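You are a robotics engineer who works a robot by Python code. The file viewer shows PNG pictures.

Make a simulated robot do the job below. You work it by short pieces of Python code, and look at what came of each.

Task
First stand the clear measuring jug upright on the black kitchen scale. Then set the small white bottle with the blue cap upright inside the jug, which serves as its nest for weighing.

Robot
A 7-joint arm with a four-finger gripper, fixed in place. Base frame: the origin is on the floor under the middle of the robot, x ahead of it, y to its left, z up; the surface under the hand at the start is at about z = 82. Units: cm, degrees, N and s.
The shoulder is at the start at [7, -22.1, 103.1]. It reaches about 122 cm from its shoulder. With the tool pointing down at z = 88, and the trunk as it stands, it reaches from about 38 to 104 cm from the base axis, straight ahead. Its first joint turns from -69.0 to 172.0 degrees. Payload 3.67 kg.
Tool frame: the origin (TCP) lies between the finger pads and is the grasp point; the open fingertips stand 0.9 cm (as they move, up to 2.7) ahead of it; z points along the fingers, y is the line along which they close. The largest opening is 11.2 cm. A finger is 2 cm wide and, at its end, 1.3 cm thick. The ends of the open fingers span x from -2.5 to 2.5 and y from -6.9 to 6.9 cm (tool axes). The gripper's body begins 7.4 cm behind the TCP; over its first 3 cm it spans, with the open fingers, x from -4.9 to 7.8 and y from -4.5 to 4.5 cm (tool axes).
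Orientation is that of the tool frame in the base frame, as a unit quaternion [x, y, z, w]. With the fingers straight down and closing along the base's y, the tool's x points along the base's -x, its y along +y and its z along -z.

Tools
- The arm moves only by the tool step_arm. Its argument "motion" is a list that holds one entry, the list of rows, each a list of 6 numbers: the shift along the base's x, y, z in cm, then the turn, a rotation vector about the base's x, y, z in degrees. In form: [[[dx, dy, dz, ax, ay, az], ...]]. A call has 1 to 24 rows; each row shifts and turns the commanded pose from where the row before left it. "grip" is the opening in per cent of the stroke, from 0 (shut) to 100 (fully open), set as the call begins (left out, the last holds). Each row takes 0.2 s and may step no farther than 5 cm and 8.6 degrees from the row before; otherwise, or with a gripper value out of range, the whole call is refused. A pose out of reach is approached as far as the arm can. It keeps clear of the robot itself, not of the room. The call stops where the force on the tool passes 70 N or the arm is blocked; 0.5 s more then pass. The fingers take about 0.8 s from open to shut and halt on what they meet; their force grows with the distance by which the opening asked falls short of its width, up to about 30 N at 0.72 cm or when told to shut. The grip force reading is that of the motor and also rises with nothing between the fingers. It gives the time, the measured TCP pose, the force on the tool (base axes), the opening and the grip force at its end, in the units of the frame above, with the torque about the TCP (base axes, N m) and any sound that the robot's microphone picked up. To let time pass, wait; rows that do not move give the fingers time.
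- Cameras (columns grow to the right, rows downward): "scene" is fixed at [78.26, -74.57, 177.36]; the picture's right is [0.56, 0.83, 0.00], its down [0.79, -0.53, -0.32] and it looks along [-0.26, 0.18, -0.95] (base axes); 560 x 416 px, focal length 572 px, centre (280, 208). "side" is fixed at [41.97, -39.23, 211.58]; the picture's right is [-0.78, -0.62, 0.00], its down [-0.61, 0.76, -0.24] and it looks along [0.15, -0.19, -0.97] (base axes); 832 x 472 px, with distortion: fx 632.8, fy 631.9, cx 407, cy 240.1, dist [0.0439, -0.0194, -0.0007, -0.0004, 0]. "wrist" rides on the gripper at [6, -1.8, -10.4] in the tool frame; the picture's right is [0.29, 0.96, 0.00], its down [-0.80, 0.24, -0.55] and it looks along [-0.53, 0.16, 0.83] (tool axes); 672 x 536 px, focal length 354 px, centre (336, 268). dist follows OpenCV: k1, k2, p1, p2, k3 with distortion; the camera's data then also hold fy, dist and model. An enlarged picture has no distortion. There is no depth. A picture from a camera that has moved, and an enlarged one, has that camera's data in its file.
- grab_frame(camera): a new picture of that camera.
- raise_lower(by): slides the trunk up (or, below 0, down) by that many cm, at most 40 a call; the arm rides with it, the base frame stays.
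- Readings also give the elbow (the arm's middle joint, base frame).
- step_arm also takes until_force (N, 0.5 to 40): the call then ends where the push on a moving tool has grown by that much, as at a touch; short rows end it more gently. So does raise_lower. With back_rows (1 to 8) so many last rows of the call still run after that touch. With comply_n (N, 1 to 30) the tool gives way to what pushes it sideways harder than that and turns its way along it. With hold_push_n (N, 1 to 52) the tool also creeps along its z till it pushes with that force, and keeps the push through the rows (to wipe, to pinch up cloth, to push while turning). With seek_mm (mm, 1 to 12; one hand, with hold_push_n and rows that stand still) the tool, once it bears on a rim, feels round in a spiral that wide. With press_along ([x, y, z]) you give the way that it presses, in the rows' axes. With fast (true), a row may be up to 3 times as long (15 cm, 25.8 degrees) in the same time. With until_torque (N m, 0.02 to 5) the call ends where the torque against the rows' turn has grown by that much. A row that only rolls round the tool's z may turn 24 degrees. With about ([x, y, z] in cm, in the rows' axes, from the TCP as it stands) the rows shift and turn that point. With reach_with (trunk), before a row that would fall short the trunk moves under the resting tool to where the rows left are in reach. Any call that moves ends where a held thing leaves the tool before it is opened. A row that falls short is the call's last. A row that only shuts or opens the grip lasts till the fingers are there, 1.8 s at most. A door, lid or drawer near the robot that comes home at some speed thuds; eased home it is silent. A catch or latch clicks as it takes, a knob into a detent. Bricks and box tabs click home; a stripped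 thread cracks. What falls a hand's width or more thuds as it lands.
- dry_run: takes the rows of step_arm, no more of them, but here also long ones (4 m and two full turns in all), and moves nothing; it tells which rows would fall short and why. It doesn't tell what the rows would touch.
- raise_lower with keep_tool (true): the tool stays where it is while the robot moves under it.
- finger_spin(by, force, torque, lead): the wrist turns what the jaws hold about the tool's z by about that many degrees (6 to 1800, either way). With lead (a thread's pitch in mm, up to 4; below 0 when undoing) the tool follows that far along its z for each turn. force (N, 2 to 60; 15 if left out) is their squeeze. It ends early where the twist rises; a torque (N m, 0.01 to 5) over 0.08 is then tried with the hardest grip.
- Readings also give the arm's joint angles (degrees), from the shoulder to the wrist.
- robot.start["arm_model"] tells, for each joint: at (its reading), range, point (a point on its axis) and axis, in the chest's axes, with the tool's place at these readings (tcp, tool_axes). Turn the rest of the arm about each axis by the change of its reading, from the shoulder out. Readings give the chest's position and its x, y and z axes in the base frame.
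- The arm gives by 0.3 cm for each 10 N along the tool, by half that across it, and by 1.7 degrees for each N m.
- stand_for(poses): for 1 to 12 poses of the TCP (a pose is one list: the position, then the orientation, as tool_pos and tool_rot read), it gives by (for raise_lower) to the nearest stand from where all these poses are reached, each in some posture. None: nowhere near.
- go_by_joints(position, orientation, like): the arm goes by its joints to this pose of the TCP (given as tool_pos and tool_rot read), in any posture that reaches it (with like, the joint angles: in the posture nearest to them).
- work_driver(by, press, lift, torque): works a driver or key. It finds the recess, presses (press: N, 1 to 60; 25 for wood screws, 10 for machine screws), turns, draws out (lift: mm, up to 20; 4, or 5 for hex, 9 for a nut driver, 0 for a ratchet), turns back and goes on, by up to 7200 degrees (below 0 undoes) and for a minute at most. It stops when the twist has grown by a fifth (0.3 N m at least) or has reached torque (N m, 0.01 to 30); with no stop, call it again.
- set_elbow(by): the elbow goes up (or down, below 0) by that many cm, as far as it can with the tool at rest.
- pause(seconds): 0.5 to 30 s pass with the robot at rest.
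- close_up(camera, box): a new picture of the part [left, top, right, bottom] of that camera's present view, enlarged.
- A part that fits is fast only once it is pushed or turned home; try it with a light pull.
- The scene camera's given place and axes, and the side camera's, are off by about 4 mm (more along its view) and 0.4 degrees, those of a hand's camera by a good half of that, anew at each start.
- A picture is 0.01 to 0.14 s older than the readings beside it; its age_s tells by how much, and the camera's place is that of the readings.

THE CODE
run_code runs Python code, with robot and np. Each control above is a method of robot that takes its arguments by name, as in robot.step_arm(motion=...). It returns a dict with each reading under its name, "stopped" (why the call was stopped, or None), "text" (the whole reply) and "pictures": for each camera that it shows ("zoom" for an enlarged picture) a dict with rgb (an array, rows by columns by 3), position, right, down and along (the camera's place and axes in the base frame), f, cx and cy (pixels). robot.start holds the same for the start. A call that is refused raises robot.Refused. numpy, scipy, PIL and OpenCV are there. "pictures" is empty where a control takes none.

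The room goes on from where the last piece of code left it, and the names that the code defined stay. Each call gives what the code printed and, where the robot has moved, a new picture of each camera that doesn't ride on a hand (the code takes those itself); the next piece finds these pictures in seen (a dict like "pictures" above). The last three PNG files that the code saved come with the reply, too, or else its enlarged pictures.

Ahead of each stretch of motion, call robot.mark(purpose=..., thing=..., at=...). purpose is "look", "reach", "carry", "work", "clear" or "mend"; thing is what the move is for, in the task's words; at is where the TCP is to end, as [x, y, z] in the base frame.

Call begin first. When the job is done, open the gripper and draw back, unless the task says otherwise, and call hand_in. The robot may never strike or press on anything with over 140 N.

Request:
begin()

```text
The code runs in /workdir/runs/start0.
time: 0.0
tool_pos: [68.62, -55.04, 111.39]
tool_rot: [0.0, 1.0, 0.0, -0.001]
wrist_force: [-0.5, 0.5, -0.8]
wrist_torque: [0.02, -0.02, 0.0]
gripper_width: 11.2
grip_force: 0.0
joint angles: [160.8, 15.7, -20.8, 89.4, -7.6, -67.1, -22.0]
elbow: [26.8, -37.24, 148.81]
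trunk travel left (down, up): [-47.9, 36.1]
chest position: [0.03, -0.06, 103.13]
chest axes: [[1.0, 0.0002, -0.0002], [-0.0002, 1.0, 0.0005], [0.0002, -0.0005, 1.0]]
at 0 s; pictures: scene, side
```

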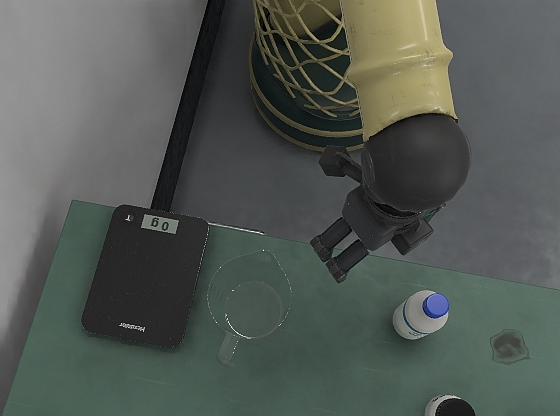

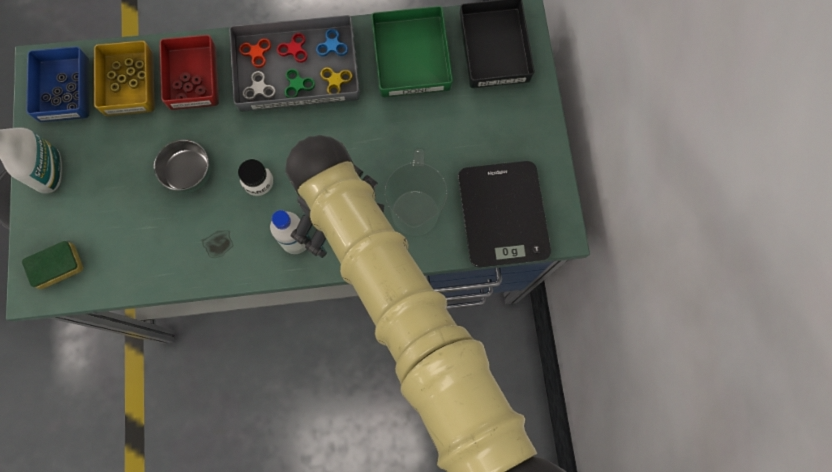

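```python
from PIL import Image
print(robot.start.keys())
print(robot.start['arm_model'])
for k,p in robot.start['pictures'].items():
    print(k,{a:b for a,b in p.items() if a!='rgb'})
def save(p,n): Image.fromarray(np.asarray(p['rgb']).astype(np.uint8)).save(n)
r=robot.grab_frame(camera='wrist'); w0=r['pictures']['wrist']; save(w0,'w0.png')
print({a:b for a,b in w0.items() if a!='rgb'})
r=robot.close_up(camera='scene',box=[190,235,330,375]); zs=r['pictures']['zoom']; save(zs,'zs.png')
print({a:b for a,b in zs.items() if a!='rgb'}, zs['rgb'].shape)
r=robot.close_up(camera='side',box=[360,135,480,255]); zd=r['pictures']['zoom']; save(zd,'zd.png')
print({a:b for a,b in zd.items() if a!='rgb'}, zd['rgb'].shape)
```

```text
dict_keys(['stopped', 'text', 'time', 'tool_pos', 'tool_rot', 'wrist_force', 'wrist_torque', 'gripper_width', 'grip_force', 'joint angles', 'elbow', 'trunk travel left (down, up)', 'chest position', 'chest axes', 'pictures', 'arm_model'])
{'at': [160.76, 15.7, -20.81, 89.44, -7.59, -67.06, -21.98], 'range': [[-66.0, 170.0], [-23.0, 147.0], [-147.0, 147.0], [2.0, 144.0], [-164.0, 164.0], [-115.0, 115.0], [-172.0, 172.0]], 'point': [[6.98, -13.57, 0.02], [6.98, -22.1, 0.02], [11.93, -26.31, 14.2], [26.58, -37.4, 45.84], [40.83, -43.67, 43.19], [68.7, -54.92, 30.48], [68.7, -54.92, 24.98]], 'axis': [[0.0, -1.0, 0.0005], [0.9442, -0.0002, -0.3293], [0.317, -0.2702, 0.9091], [0.4187, 0.9, 0.1214], [0.8541, -0.3448, -0.3895], [-0.3743, -0.9273, 0.0003], [0.0002, -0.0004, -1.0]], 'slides': [False, False, False, False, False, False, False], 'tcp': [68.71, -54.93, 8.33], 'tool_axes': [[-1.0, -0.0001, -0.0002], [-0.0001, 1.0, -0.0004], [0.0002, -0.0004, -1.0]]}
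scene {'position': array([ 78.26, -74.57, 177.36]), 'right': array([0.5589, 0.8293, 0.    ]), 'down': array([ 0.7864, -0.53  , -0.3174]), 'along': array([-0.2632,  0.1774, -0.9483]), 'f': 571.5, 'cx': 280.0, 'cy': 208.0, 'age_s': 0.132}
wrist {'position': array([ 62.57, -56.92, 121.77]), 'right': array([-0.2899,  0.957 ,  0.0017]), 'down': array([0.7968, 0.2403, 0.5544]), 'along': array([ 0.5302,  0.1622, -0.8323]), 'f': 353.6, 'cx': 336.0, 'cy': 268.0, 'age_s': 0.111}
side {'position': array([ 41.97, -39.23, 211.58]), 'right': array([-0.7817, -0.6237,  0.    ]), 'down': array([-0.6055,  0.7589, -0.2396]), 'along': array([ 0.1494, -0.1873, -0.9709]), 'f': 632.8, 'cx': 407.0, 'cy': 240.1, 'fy': 631.9, 'dist': array([ 0.0439, -0.0194, -0.0007, -0.0004,  0.    ]), 'model': 'radial', 'age_s': 0.125}
{'position': array([ 62.57, -56.92, 121.77]), 'right': array([-0.2899,  0.957 ,  0.0017]), 'down': array([0.7968, 0.2403, 0.5544]), 'along': array([ 0.5302,  0.1622, -0.8323]), 'f': 353.6, 'cx': 336.0, 'cy': 268.0, 'age_s': 0.111}
{'position': array([ 78.26, -74.57, 177.36]), 'right': array([0.5589, 0.8293, 0.    ]), 'down': array([ 0.7864, -0.53  , -0.3174]), 'along': array([-0.2632,  0.1774, -0.9483]), 'f': 1698.1, 'cx': 339.4, 'cy': -80.2, 'age_s': 0.132} (416, 560, 3)
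{'position': array([ 41.97, -39.23, 211.58]), 'right': array([-0.7817, -0.6237,  0.    ]), 'down': array([-0.6055,  0.7589, -0.2396]), 'along': array([ 0.1494, -0.1873, -0.9709]), 'f': 2497.3, 'cx': 364.6, 'cy': 414.7, 'age_s': 0.125} (474, 832, 3)
at 0 s; pictures: w0.png, zs.png, zd.png
```

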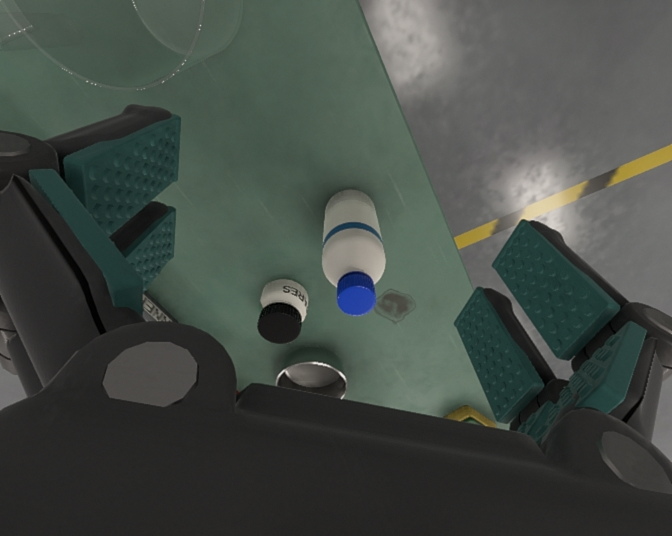

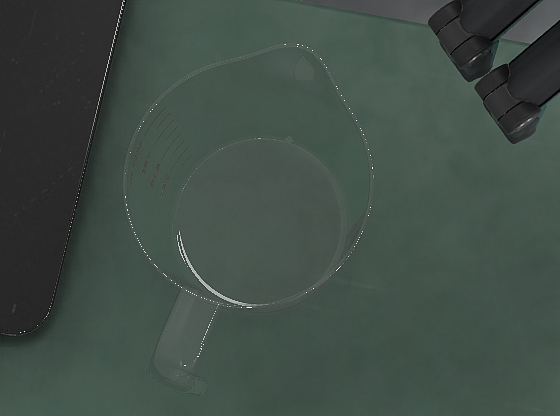

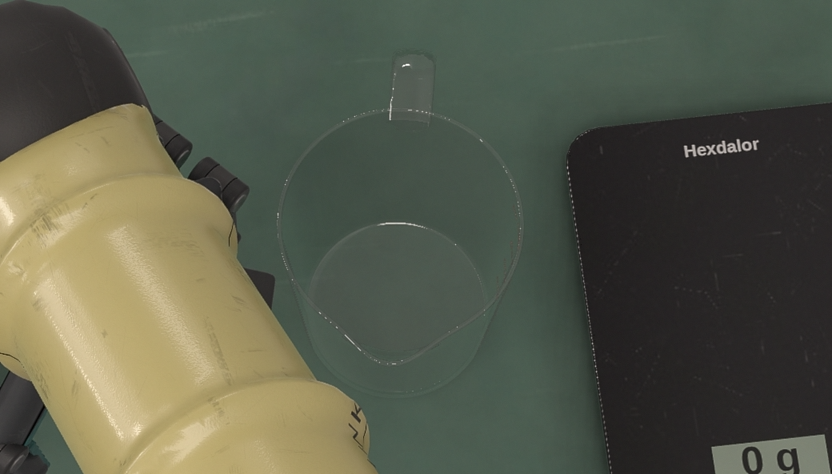

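```python
import cv2
from scipy.spatial.transform import Rotation as R
from scipy.optimize import least_squares
def ray(p,u,v):
    if 'dist' in p:
        K=np.array([[p['f'],0,p['cx']],[0,p['fy'],p['cy']],[0,0,1]])
        x,y=cv2.undistortPoints(np.array([[[u,v]]],float),K,np.array(p['dist']))[0,0]
    else:
        x,y=(u-p['cx'])/p['f'],(v-p['cy'])/p['f']
    d=np.array(p['along'])+x*np.array(p['right'])+y*np.array(p['down'])
    return np.array(p['position'],float),d/np.linalg.norm(d)
def onz(p,u,v,z):
    o,d=ray(p,u,v); return o+d*(z-o[2])/d[2]
def tri(*obs):
    A=np.zeros((3,3));b=np.zeros(3);rs=[]
    for p,u,v in obs:
        o,d=ray(p,u,v);M=np.eye(3)-np.outer(d,d);A+=M;b+=M@o;rs.append((o,M))
    X=np.linalg.solve(A,b)
    return X.round(2),[round(float(np.linalg.norm(M@(X-o))),2) for o,M in rs]
def proj(p,X):
    X=np.atleast_2d(X)-p['position']
    x=X@p['right']/(X@p['along']);y=X@p['down']/(X@p['along'])
    if 'dist' in p:
        k1,k2,p1,p2,k3=p['dist'];r2=x*x+y*y;s=1+k1*r2+k2*r2*r2
        x,y=x*s+2*p1*x*y+p2*(r2+2*x*x),y*s+p1*(r2+2*y*y)+2*p2*x*y
    return np.c_[x*p['f']+p['cx'],y*p.get('fy',p['f'])+p['cy']]
def big(p,n,s=2,gain=True):
    a=np.asarray(p['rgb']).astype(float)
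    if gain:
        lo,hi=np.percentile(a,[1,99.5]);a=np.clip((a-lo)/(hi-lo)*255,0,255)
    Image.fromarray(cv2.resize(a.astype(np.uint8),None,fx=s,fy=s,interpolation=cv2.INTER_CUBIC)).save(n)
print('spout',tri((zs,298,44),(zd,388,364)))
print('handle root',tri((zs,200,298),(zd,410,121)))
for z in (82,):
    print('bottom',onz(zs,260,222,z),onz(zd,397,308,z))
zb=robot.close_up(camera='scene',box=[370,270,480,360])['pictures']['zoom']; big(zb,'zb.png',1.5,False)
zb2=robot.close_up(camera='side',box=[220,170,360,260])['pictures']['zoom']; save(zb2,'zb2.png')
big(zs,'zs.png',2)
```

```text
spout (array([ 60.18, -64.41,  96.19]), [0.36, 0.36])
handle root (array([ 67.49, -75.14,  94.48]), [0.19, 0.19])
bottom [ 64.08272793 -70.36541031  82.        ] [ 64.24358225 -69.95930017  82.        ]
at 0 s; pictures: zb.png, zb2.png, zs.png
```

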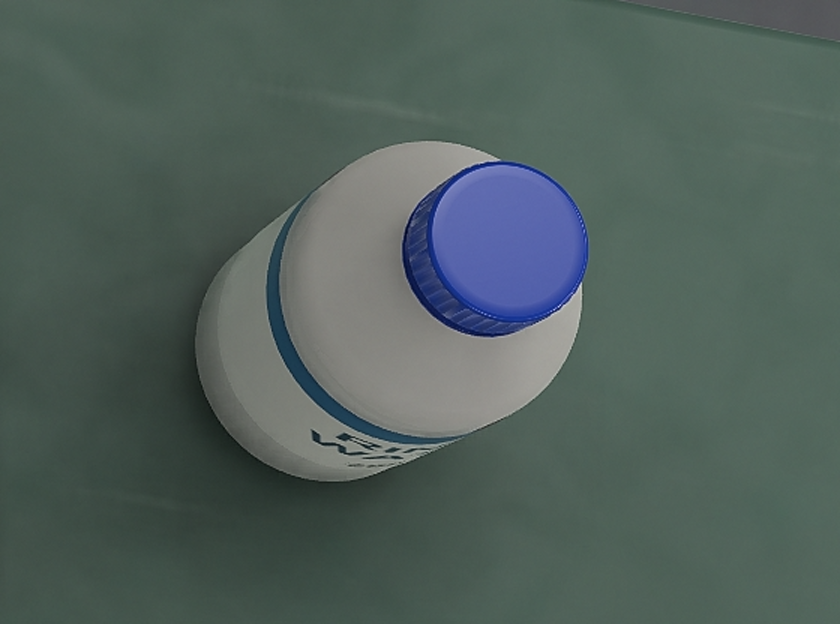

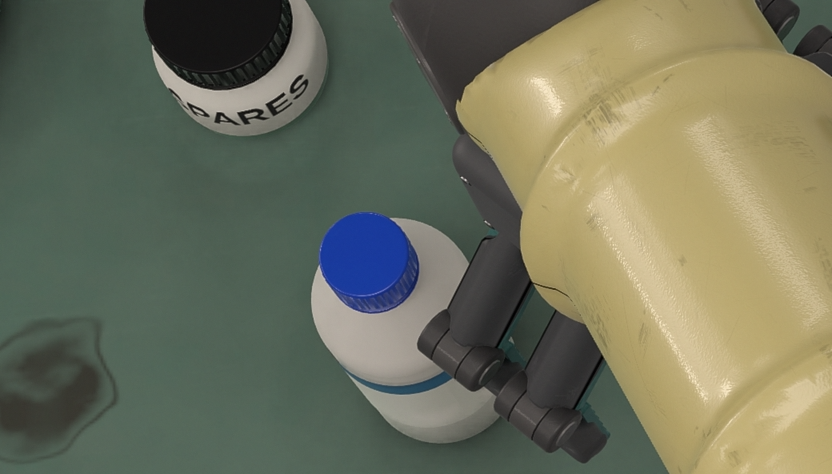

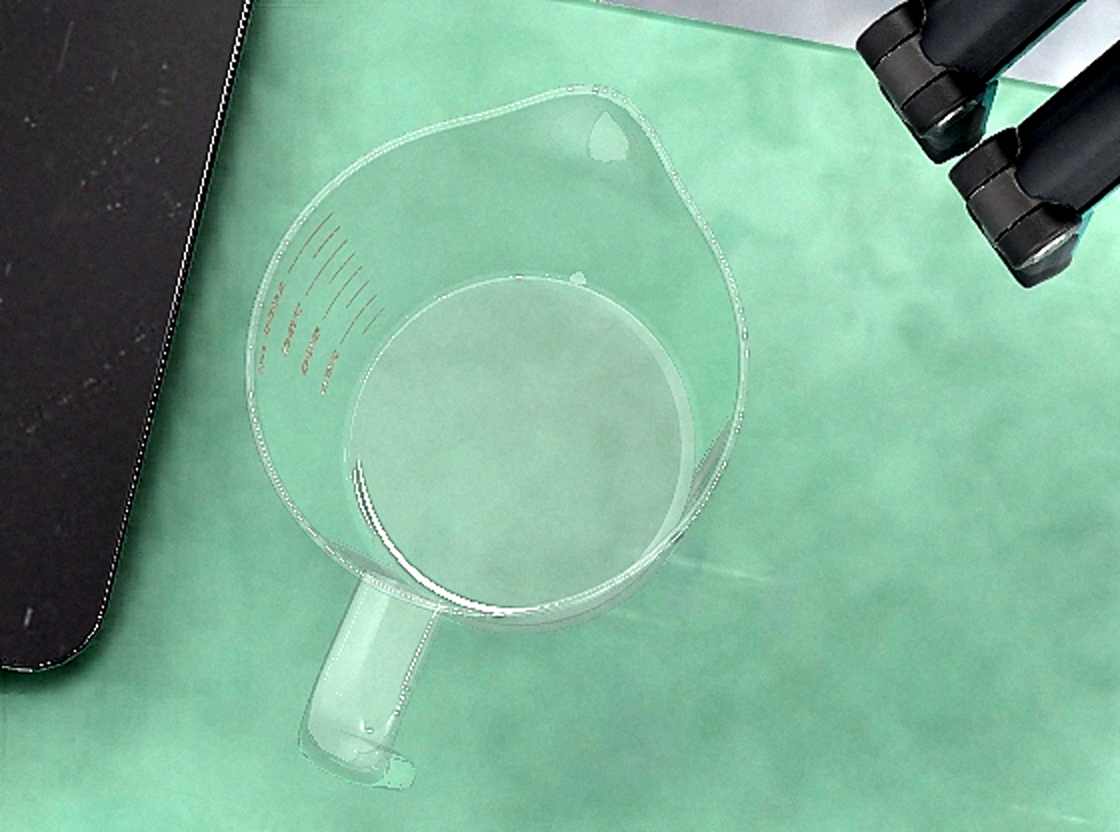

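```python
rim_s=[(250,375),(262,290),(300,215),(365,160),(258,450),(290,510),(335,556),(400,595),(500,615),(590,598),(660,553),(715,480),(741,400),(744,330),(728,270)]
rim_s=[(u/2,v/2) for u,v in rim_s]
rim_d=[(278,220),(288,180),(315,142),(352,118),(385,110),(440,115),(482,140),(512,182),(522,230),(512,272),(285,262)]
rim_w=[(18,15),(40,48),(66,70),(96,83),(130,88),(165,79),(185,60),(200,28),(204,5)]
def fitc(sets,z0,fixz=None):
    def f(x):
        z=x[3] if fixz is None else fixz
        return [np.linalg.norm(onz(p,u,v,z)[:2]-x[:2])-x[2] for p,pts in sets for u,v in pts]
    s=least_squares(f,[64,-70,6,z0]);return s.x.round(2),np.std(s.fun).round(3)
print(fitc([(zs,rim_s),(zd,rim_d),(w0,rim_w)],96))
for z in (94,95,96,97):
    print(z,[fitc([s],z,z) for s in [(zs,rim_s),(zd,rim_d),(w0,rim_w)]])
bot_s=[(u/2,v/2) for u,v in [(349,440),(370,360),(440,297),(520,277),(610,300),(670,360),(694,440),(675,520),(520,612),(400,560)]]
bot_d=[(395,223),(350,234),(320,262),(445,238),(478,272)]
print([fitc([s],82.4,82.4) for s in [(zs,bot_s),(zd,bot_d)]])
print('cap',tri((zb,508/1.5,242/1.5),(zb2,365,255),(w0,356,300)))
print('cap',tri((zb,508/1.5,242/1.5),(zb2,365,255)))
print('cap',tri((zb,508/1.5,242/1.5),(w0,356,300)))
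zc=robot.close_up(camera='scene',box=[60,190,240,365])['pictures']['zoom']; big(zc,'zc.png',2,False)
zc2=robot.close_up(camera='side',box=[430,150,610,280])['pictures']['zoom']; big(zc2,'zc2.png',1.5,False)
zw=robot.close_up(camera='wrist',box=[280,175,440,335])['pictures']['zoom']; save(zw,'zw.png')
```

```text
(array([ 64.23, -70.38,   5.84,  95.92]), np.float64(0.228))
94 [(array([ 63.85, -70.26,   6.12,  94.  ]), np.float64(0.038)), (array([ 64.76, -70.6 ,   6.02,  94.  ]), np.float64(0.021)), (array([ 63.92, -71.65,   6.32,  94.  ]), np.float64(0.113))]
95 [(array([ 64.02, -70.31,   6.05,  95.  ]), np.float64(0.038)), (array([ 64.56, -70.34,   5.97,  95.  ]), np.float64(0.021)), (array([ 63.87, -71.12,   6.09,  95.  ]), np.float64(0.109))]
96 [(array([ 64.19, -70.36,   5.98,  96.  ]), np.float64(0.037)), (array([ 64.37, -70.07,   5.92,  96.  ]), np.float64(0.021)), (array([ 63.82, -70.59,   5.86,  96.  ]), np.float64(0.105))]
97 [(array([ 64.37, -70.41,   5.9 ,  97.  ]), np.float64(0.037)), (array([ 64.18, -69.8 ,   5.87,  97.  ]), np.float64(0.02)), (array([ 63.77, -70.06,   5.64,  97.  ]), np.float64(0.101))]
[(array([ 64.11, -70.31,   4.72,  82.4 ]), np.float64(0.078)), (array([ 64.15, -69.71,   4.93,  82.4 ]), np.float64(0.028))]
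cap (array([ 80.24, -49.68,  98.29]), [0.09, 0.1, 0.1])
cap (array([ 80.21, -49.68,  98.6 ]), [0.04, 0.04])
cap (array([ 80.18, -49.69,  98.29]), [0.08, 0.08])
at 0 s; pictures: zc.png, zc2.png, zw.png
```

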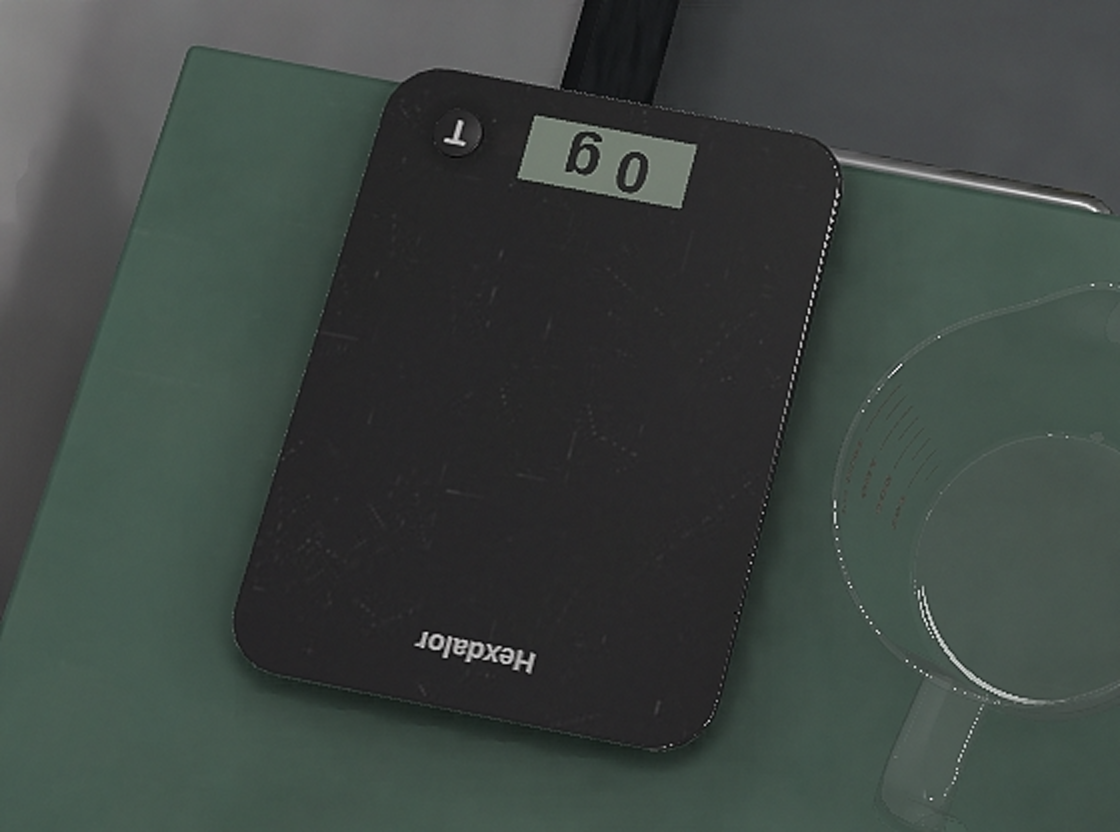

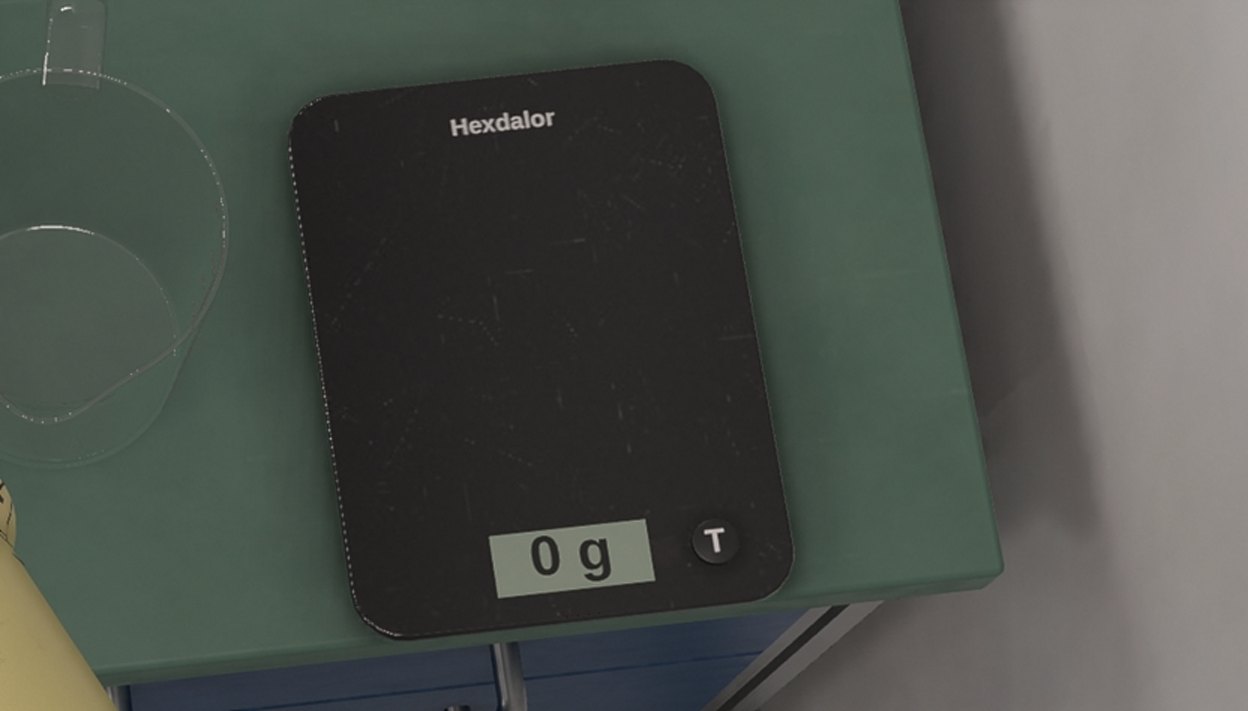

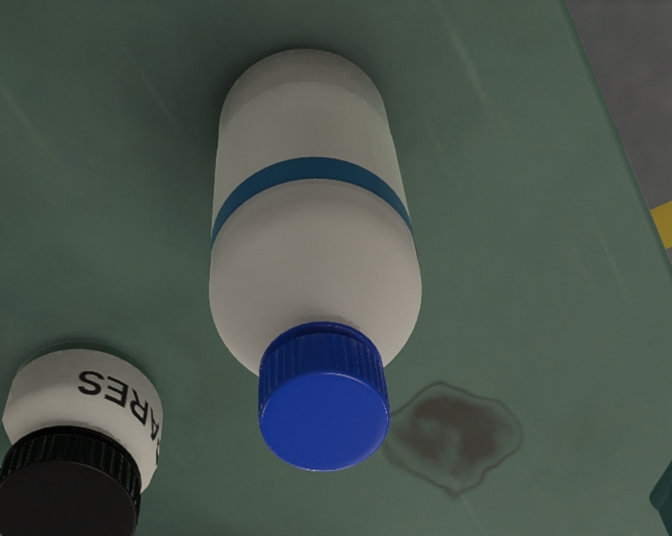

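```python
pairs={'T':((457,133),(714,541)),'d1':((534,115),(655,580)),'d2':((697,144),(499,598)),'d3':((682,209),(489,536)),'d4':((517,178),(646,519)),'H':((533,662),(452,128)),'r':((417,640),(553,117)),'tablecorner':((191,46),(1002,571))}
for k,(a,b) in pairs.items(): print(k,tri((zc,a[0]/2,a[1]/2),(zc2,b[0]/1.5,b[1]/1.5)))
for z in (84,):
    cs=[onz(zc,u/2,v/2,z) for u,v in [(400,62),(850,142),(708,760),(222,664)]]
    cd=[onz(zc2,u/1.5,v/1.5,z) for u,v in [(801,592),(356,643),(285,100),(710,55)]]
    print(np.round(cs,1),np.mean(cs,0));print(np.round(cd,1),np.mean(cd,0))
print('handle end',tri((zs,345/2,765/2),(zd,413,56)))
print('handle w',onz(zs,360/2,582/2,94.5),onz(zs,440/2,612/2,94.5),onz(zs,305/2,720/2,94.5),onz(zs,390/2,750/2,94.5))
print('handle w',onz(zd,389,120,94.5),onz(zd,431,122,94.5),onz(zd,394,62,94.5),onz(zd,436,64,94.5))
# cap size
print('cap dia',np.linalg.norm(onz(zw,259,420,98.3)-onz(zw,389,420,98.3)),np.linalg.norm(onz(zb,428/1.5,242/1.5,98.3)-onz(zb,589/1.5,242/1.5,98.3)))
print(tri((zb,508/1.5,242/1.5),(zb2,365,255),(zw,324,421)))
def circ(c,r,z): 
    t=np.linspace(0,2*np.pi,90);return np.c_[c[0]+r*np.cos(t),c[1]+r*np.sin(t),np.full(90,z)]
def draw(p,curves,n,s=1.5):
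    im=cv2.resize(np.asarray(p['rgb']).astype(np.uint8),None,fx=s,fy=s,interpolation=cv2.INTER_CUBIC)
    for c in curves:
        for u,v in proj(p,c): 
            if abs(u)<5000 and abs(v)<5000: cv2.circle(im,(int(u*s),int(v*s)),1,(255,0,0),-1)
    Image.fromarray(im).save(n)
B=[80.24,-49.68]
cv=[circ(B,1.7,98.3),circ(B,1.7,96.2),circ(B,3.3,82),circ(B,3.3,93)]
draw(zw,cv,'a.png');draw(zb,cv,'b.png')
```

```text
T (array([ 39.35, -79.42,  83.59]), [0.31, 0.31])
d1 (array([ 40.22, -76.8 ,  83.42]), [0.28, 0.28])
d2 (array([ 44.45, -72.5 ,  83.42]), [0.23, 0.23])
d3 (array([ 46.21, -74.21,  83.32]), [0.21, 0.21])
d4 (array([ 41.91, -78.52,  83.34]), [0.25, 0.25])
H (array([ 57.18, -86.59,  83.2 ]), [0.25, 0.25])
r (array([ 54.33, -89.47,  83.2 ]), [0.29, 0.29])
tablecorner (array([ 29.93, -86.08,  81.46]), [0.34, 0.34])
[[ 35.8 -80.   84. ]
 [ 47.5 -68.1  84. ]
 [ 63.3 -83.4  84. ]
 [ 51.4 -95.5  84. ]] [ 49.49920631 -81.75760383  84.        ]
[[ 35.8 -79.5  84. ]
 [ 47.7 -67.4  84. ]
 [ 63.  -82.9  84. ]
 [ 51.1 -94.8  84. ]] [ 49.4194015  -81.15119694  84.        ]
handle end (array([ 69.89, -78.41,  92.98]), [0.15, 0.15])
handle w [ 66.55511659 -75.89736368  94.5       ] [ 68.22029143 -74.68769844  94.5       ] [ 68.54304092 -78.6920649   94.5       ] [ 70.2480173  -77.39201689  94.5       ]
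handle w [ 68.45275078 -74.37413646  94.5       ] [ 66.75456488 -75.59410469  94.5       ] [ 70.1715293  -76.94106357  94.5       ] [ 68.4629089  -78.16774956  94.5       ]
cap dia 3.296431903994309 3.2058490658705017
(array([ 80.23, -49.68,  98.36]), [0.07, 0.09, 0.07])
at 0 s; pictures: a.png, b.png
```

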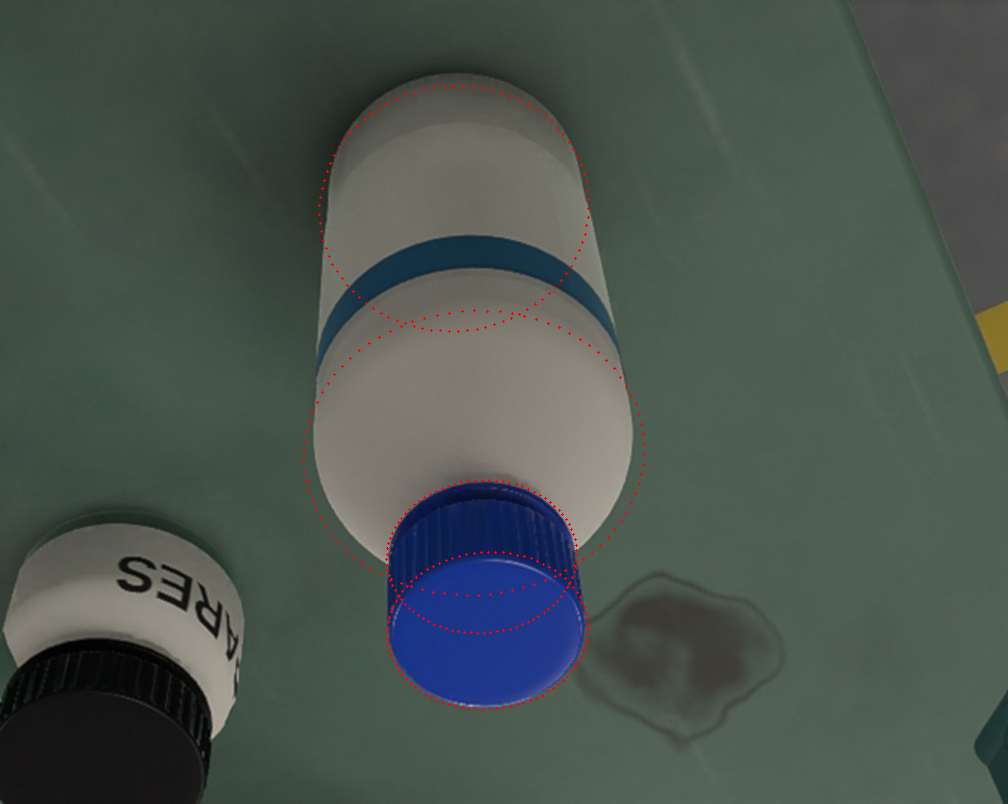

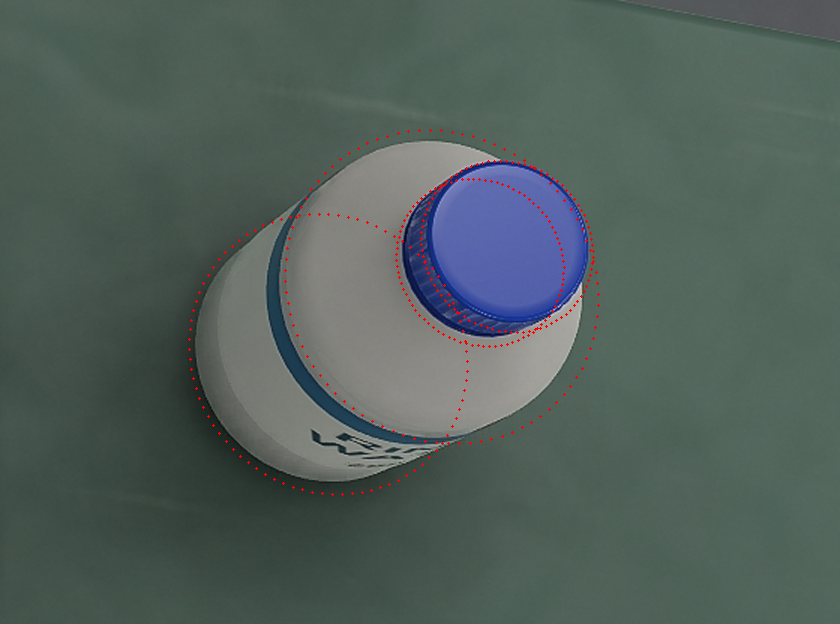

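```python
S=robot.start['pictures']
print('wall',onz(S['side'],548,310,8),onz(S['side'],572,460,8),onz(S['scene'],207,5,8),onz(S['scene'],152,205,8))
h1=robot.close_up(camera='scene',box=[185,310,278,380])['pictures']['zoom']; big(h1,'h1.png',2)
h2=robot.close_up(camera='side',box=[375,135,458,215])['pictures']['zoom']; big(h2,'h2.png',1.5)
h3=robot.close_up(camera='wrist',box=[0,0,130,104])['pictures']['zoom']; big(h3,'h3.png',1.5)
```

```text
wall [ 23.34412696 -88.66386343   8.        ] [ -8.73701802 -55.93517036   8.        ] [-46.1768917  -21.92525284   8.        ] [  8.03768352 -75.56433812   8.        ]
at 0 s; pictures: h1.png, h2.png, h3.png
```

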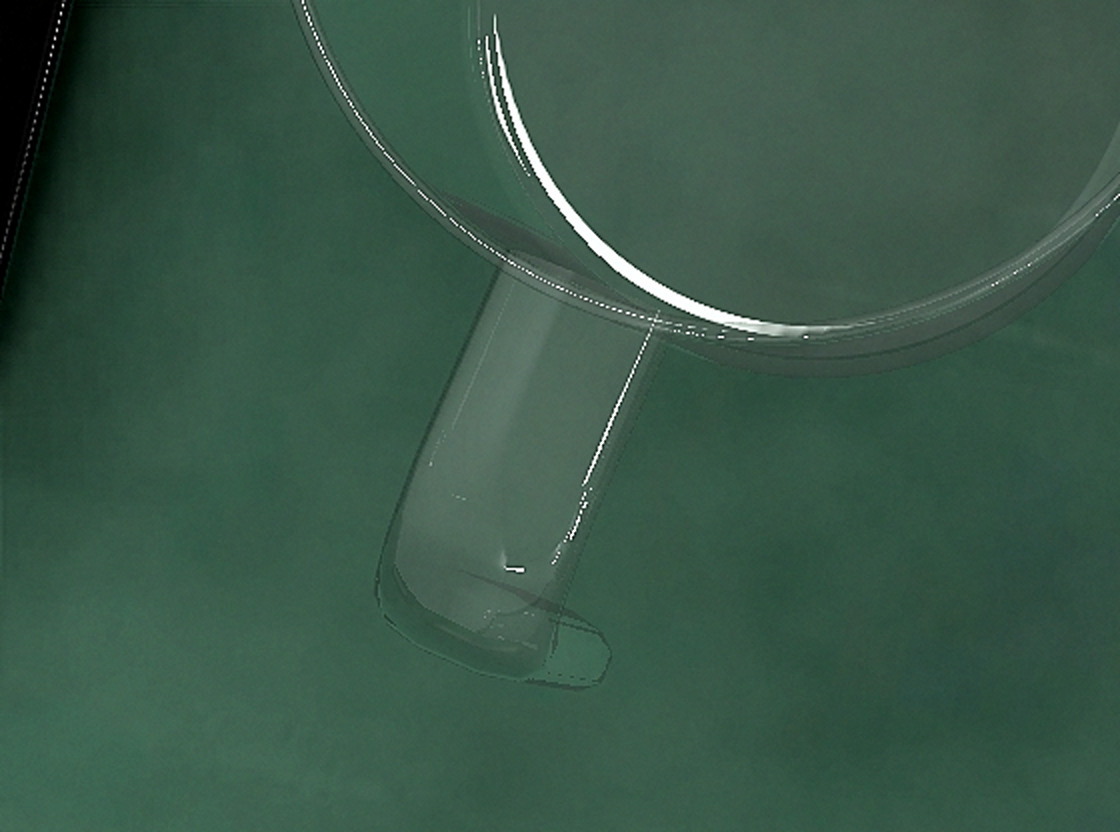

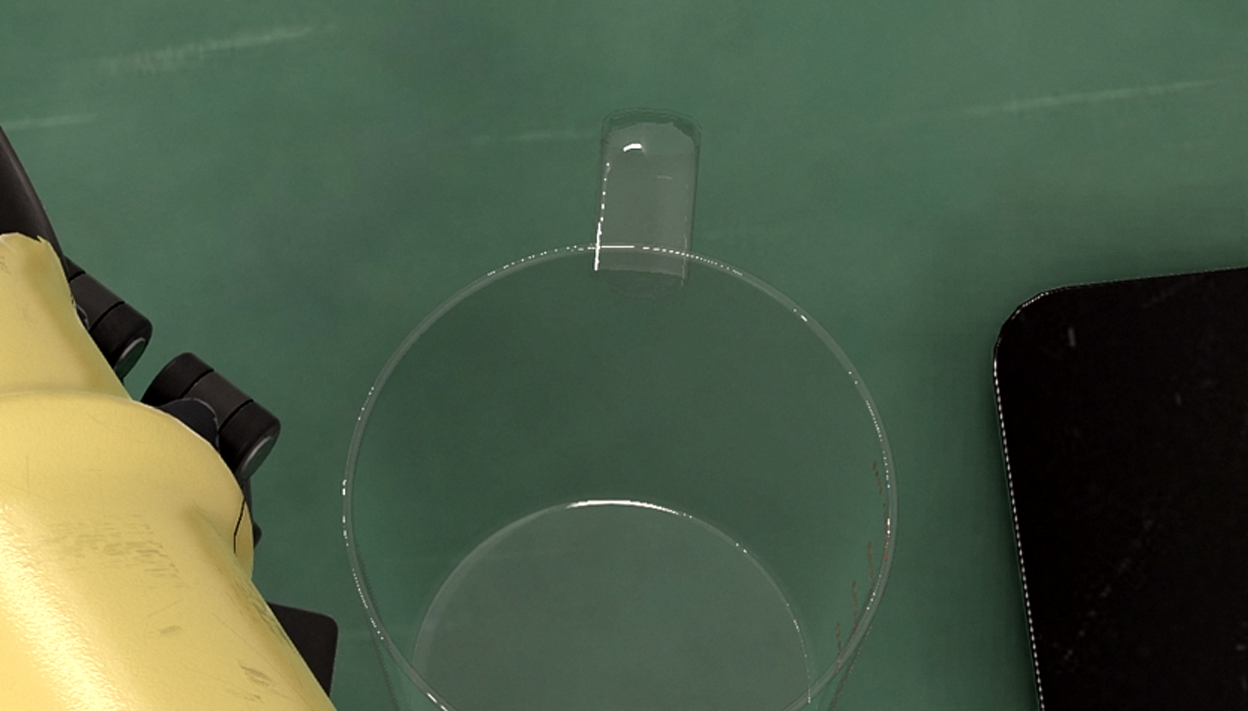

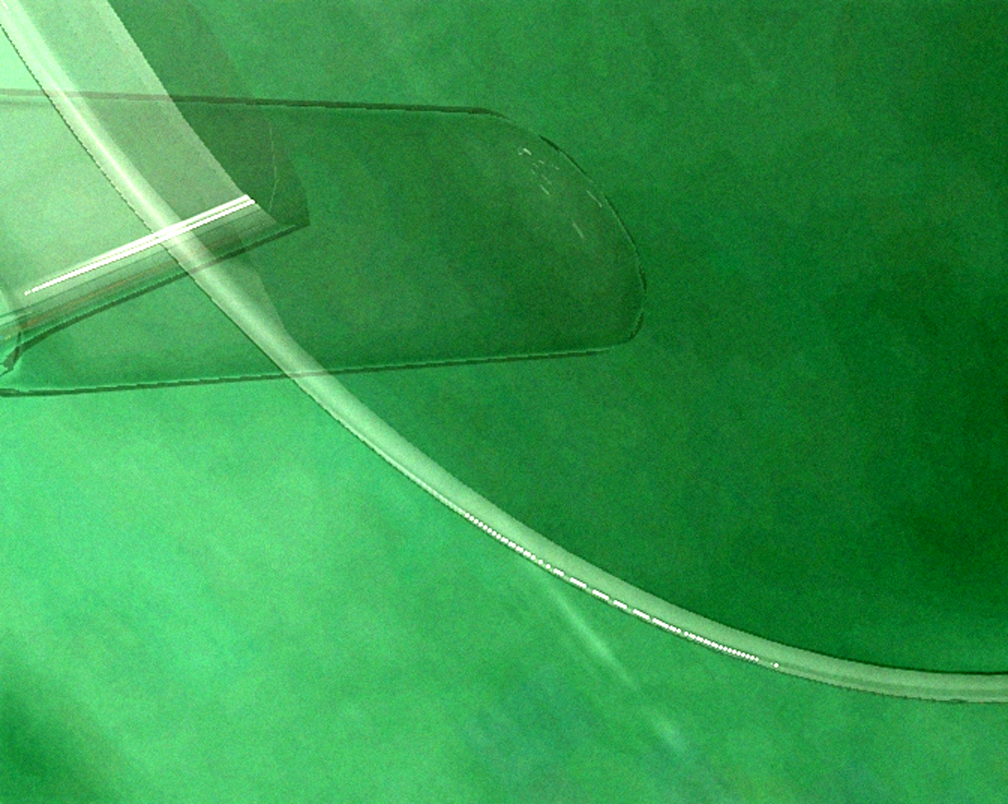

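```python
state=robot.start
def Rdown(yaw): return R.from_euler('z',yaw,degrees=True)*R.from_quat([0,1,0,0])
def plan(pts,rot=None,vmax=3.5,wmax=7.5,nmin=3,start=None,round_=True):
    st=start or state
    p0=np.array(st['tool_pos'],float);r0=R.from_quat(st['tool_rot'])
    P=np.array([p0]+[np.array(p,float) for p in pts])
    if round_:
        for _ in range(4):
            if len(P)<3: break
            Q=[P[0]]
            for i in range(len(P)-1):
                if i>0: Q.append(.75*P[i]+.25*P[i+1])
                if i<len(P)-2: Q.append(.25*P[i]+.75*P[i+1])
            Q.append(P[-1]);P=np.array(Q)
    s=np.r_[0,np.cumsum(np.linalg.norm(np.diff(P,axis=0),axis=1))]
    rv=np.zeros(3) if rot is None else (rot*r0.inv()).as_rotvec(degrees=True)
    n=int(min(24,max(nmin,np.ceil(1.5*s[-1]/vmax),np.ceil(1.5*np.linalg.norm(rv)/wmax))))
    t=np.linspace(0,1,n+1);e=3*t*t-2*t**3
    X=np.c_[[np.interp(e*s[-1],s,P[:,k]) for k in range(3)]].T
    return np.c_[np.diff(X,axis=0),np.outer(np.diff(e),rv)].round(4).tolist()
def run(rows,**kw):
    global state
    state=robot.step_arm(motion=[rows],**kw);print(state['text']);return state
J=np.array([64.2,-70.3]);ya=-55.3;hd=np.array([np.cos(np.radians(ya)),np.sin(np.radians(ya))])
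G=J+8.9*hd;SC=np.array([50.4,-82.4])
p0=np.array(state['tool_pos'])
rows=[[*(np.r_[G,101]-p0),0,0,ya],[0,0,-8,0,0,0],[0,0,5,0,0,0],[*(SC-J),0,0,0,0],[0,0,-3.2,0,0,0],[0,0,10,0,0,0],[*(np.array(B)-(SC+8.9*hd)),0,0,0,0],[0,0,-6,0,0,0],[0,0,20,0,0,0],[*(SC-B),0,0,0,0],[0,0,-18,0,0,0]]
print(robot.dry_run(motion=[np.array(rows).tolist()])['text'])
```

```text
every row is in reach
at 0 s; pictures: scene, side
```

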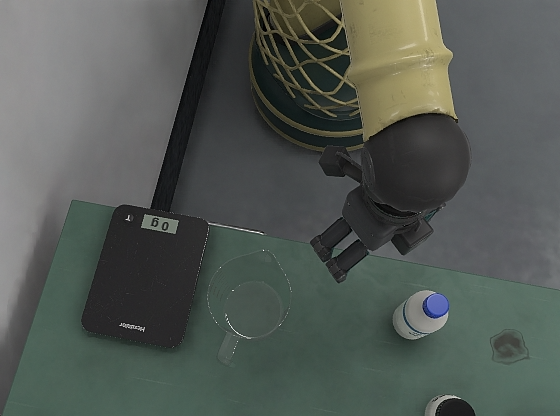

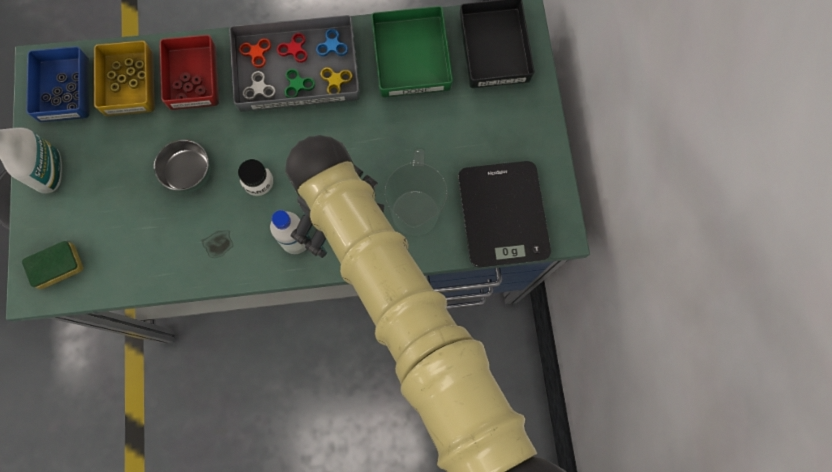

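```python
robot.mark(purpose='reach',thing='clear measuring jug',at=[float(G[0]),float(G[1]),93.3])
run(plan([[G[0],G[1]+1,107],[G[0],G[1],100.5]],Rdown(ya)),grip=50)
w1=robot.grab_frame(camera='wrist')['pictures']['wrist'];big(w1,'w1.png',2)
```

```text
time: 3.6
tool_pos: [69.47, -77.7, 100.43]
tool_rot: [0.463, 0.886, 0.002, 0.001]
wrist_force: [-0.3, 1.0, 0.1]
wrist_torque: [-0.01, 0.01, -0.02]
gripper_width: 5.62
grip_force: 0.1
joint angles: [143.8, 24.9, -35.9, 71.1, 4.6, -66.1, 10.7]
elbow: [36.66, -45.97, 138.63]
joints allow a turn about the tool's z of: [190.0, -220.0]
trunk travel left (down, up): [-47.9, 36.1]
chest position: [0.03, -0.07, 103.13]
chest axes: [[1.0, 0.0, -0.0001], [0.0, 1.0, 0.0006], [0.0001, -0.0006, 1.0]]
at 4 s; pictures: scene, side, w1.png
```

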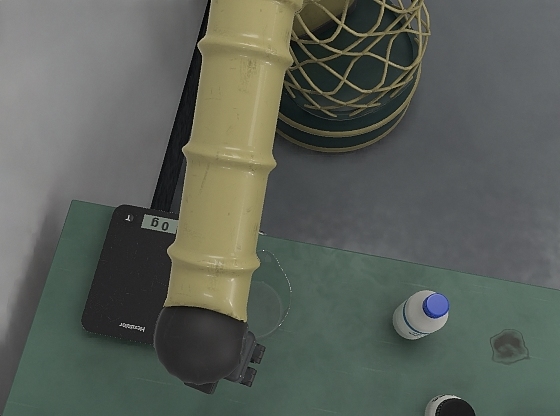

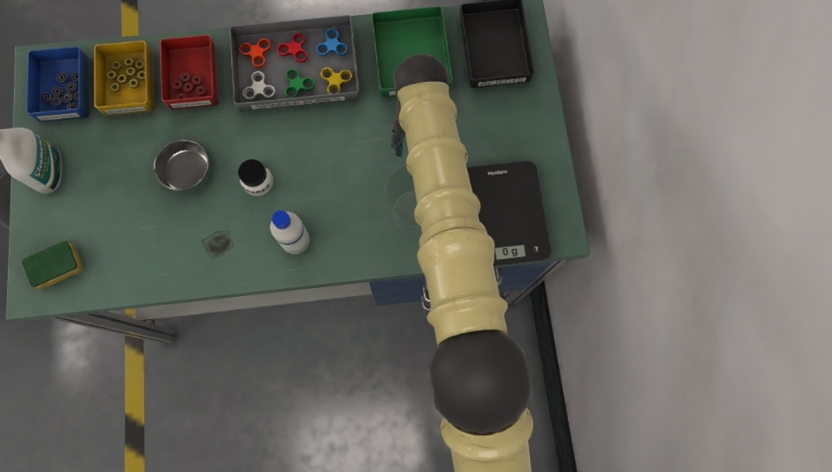

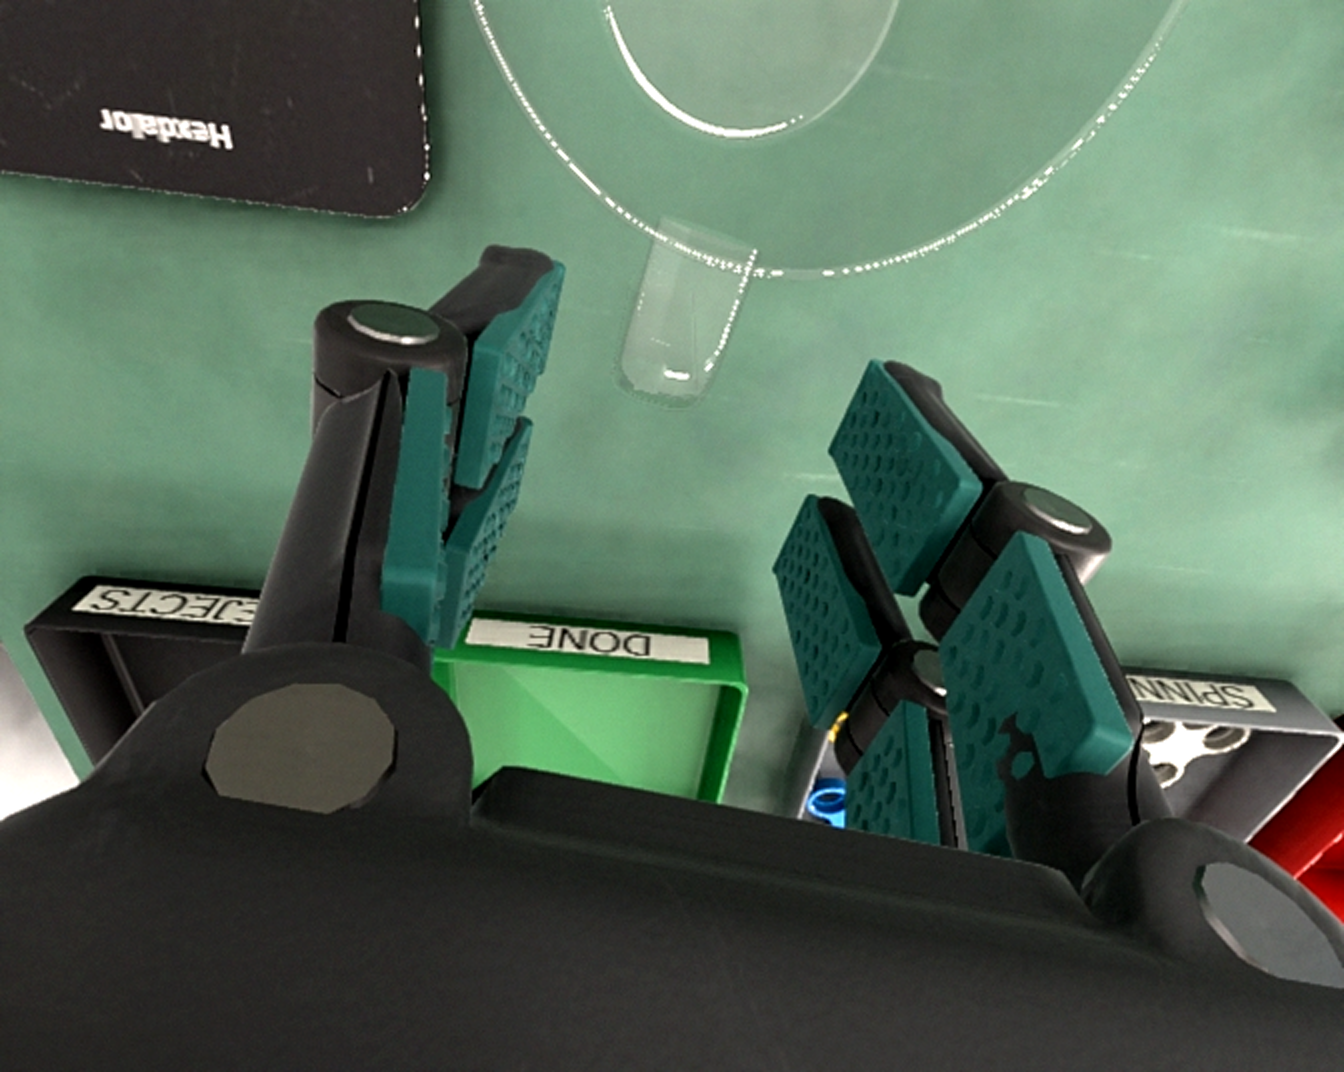

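```python
rim_w1=[(u/2,v/2) for u,v in [(478,8),(510,85),(560,153),(610,202),(680,246),(760,272),(830,273),(920,250),(1000,208),(1080,145),(1150,55)]]
print(fitc([(zs,rim_s),(zd,rim_d),(w0,rim_w[:-2]),(w1,rim_w1)],96))
for z in (95,95.5,96,96.5): print(z,fitc([(w1,rim_w1)],z,z),fitc([(w0,rim_w[:-2])],z,z))
print('root corner',tri((w1,756/2,250/2),(h3,252/1.5,200/1.5),(h1,659/2,311/2),(h2,596/1.5,269/1.5)))
print('root corner',tri((w1,756/2,250/2),(h3,252/1.5,200/1.5)))
print('H',tri((w1,230/2,137/2),(zc,533/2,662/2),(zc2,452/1.5,128/1.5)))
print('r',tri((w1,102/2,122/2),(zc,417/2,640/2),(zc2,553/1.5,117/1.5)))
Rt=R.from_quat(state['tool_rot']);pt=np.array(state['tool_pos'])
for n,(u,v,z) in {'rootL':(662,216,94.7),'rootR':(762,252,94.7),'endL':(616,372,93.8),'endR':(712,392,93.8),'end':(658,405,93),'rim':(705,258,96)}.items():
    X=onz(w1,u/2,v/2,z);print(n,X.round(2),Rt.inv().apply(X-pt).round(2))
for n,(u,v,y) in {'L1tip':(565,265,-2.8),'L1top':(500,350,-2.8),'R1tip':(872,360,2.8),'R1top':(960,485,2.8),'R2tip':(773,570,2.8),'R2tipb':(808,495,2.8),'R1tipb':(828,452,2.8)}.items():
    o,d=ray(w1,u/2,v/2);o=Rt.inv().apply(o-pt);d=Rt.inv().apply(d);print(n,(o+d*(y-o[1])/d[1]).round(2))
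h4=robot.close_up(camera='wrist',box=[270,90,430,218])['pictures']['zoom']; big(h4,'h4.png',1.5)
```

```text
(array([ 64.19, -70.3 ,   5.88,  96.  ]), np.float64(0.209))
95 (array([ 63.83, -69.69,   6.66,  95.  ]), np.float64(0.025)) (array([ 64.19, -71.14,   5.83,  95.  ]), np.float64(0.102))
95.5 (array([ 63.85, -69.82,   6.45,  95.5 ]), np.float64(0.025)) (array([ 64.16, -70.87,   5.72,  95.5 ]), np.float64(0.1))
96 (array([ 63.86, -69.94,   6.24,  96.  ]), np.float64(0.024)) (array([ 64.13, -70.61,   5.61,  96.  ]), np.float64(0.098))
96.5 (array([ 63.88, -70.07,   6.03,  96.5 ]), np.float64(0.023)) (array([ 64.1 , -70.34,   5.5 ,  96.5 ]), np.float64(0.096))
root corner (array([ 67.95, -74.39,  95.62]), [0.1, 0.44, 0.25, 0.39])
root corner (array([ 67.61, -74.29,  96.22]), [0.12, 0.12])
H (array([ 57.08, -86.42,  83.88]), [0.28, 0.31, 0.33])
r (array([ 54.27, -89.25,  84.02]), [0.27, 0.36, 0.36])
rootL [ 66.3  -75.52  94.7 ] [ 3.6  -1.38  5.72]
rootR [ 68.21 -74.28  94.7 ] [3.53 0.89 5.73]
endL [ 68.5  -78.79  93.8 ] [-0.34 -1.45  6.62]
endR [ 70.43 -77.22  93.8 ] [-0.16  1.03  6.63]
end [ 70.1  -78.75  93.  ] [-1.22 -0.11  7.43]
rim [ 67.28 -75.19  96.  ] [ 3.31 -0.39  4.43]
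L1tip [ 3.18 -2.8   1.28]
L1top [ 3.68 -2.8  -4.15]
R1tip [2.99 2.8  1.98]
R1top [ 3.03  2.8  -2.67]
R2tip [-1.93  2.8   1.98]
R2tipb [0.03 2.8  2.  ]
R1tipb [1.04 2.8  2.01]
at 4 s; pictures: h4.png
```

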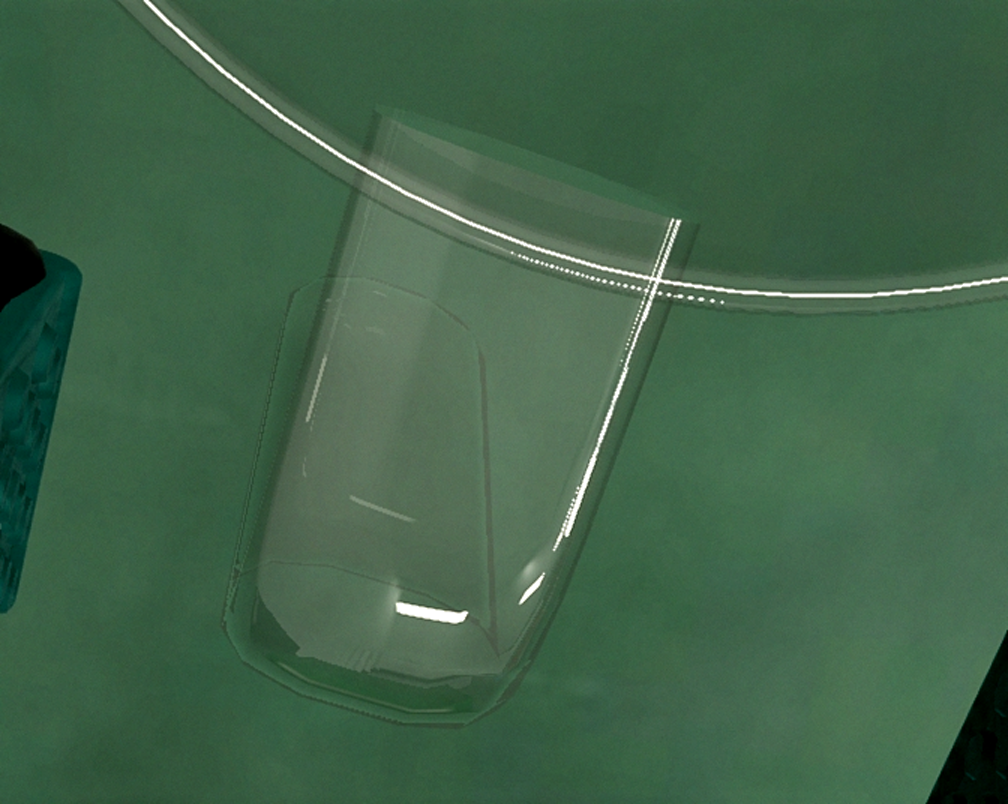

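```python
pR=robot.close_up(camera='wrist',box=[340,165,560,375])['pictures']['zoom']; big(pR,'pR.png',1.5)
pL=robot.close_up(camera='wrist',box=[150,115,370,335])['pictures']['zoom']; big(pL,'pL.png',1.5)
big(w0,'w0b.png',2)
```

```text
at 4 s; pictures: pR.png, pL.png, w0b.png
```

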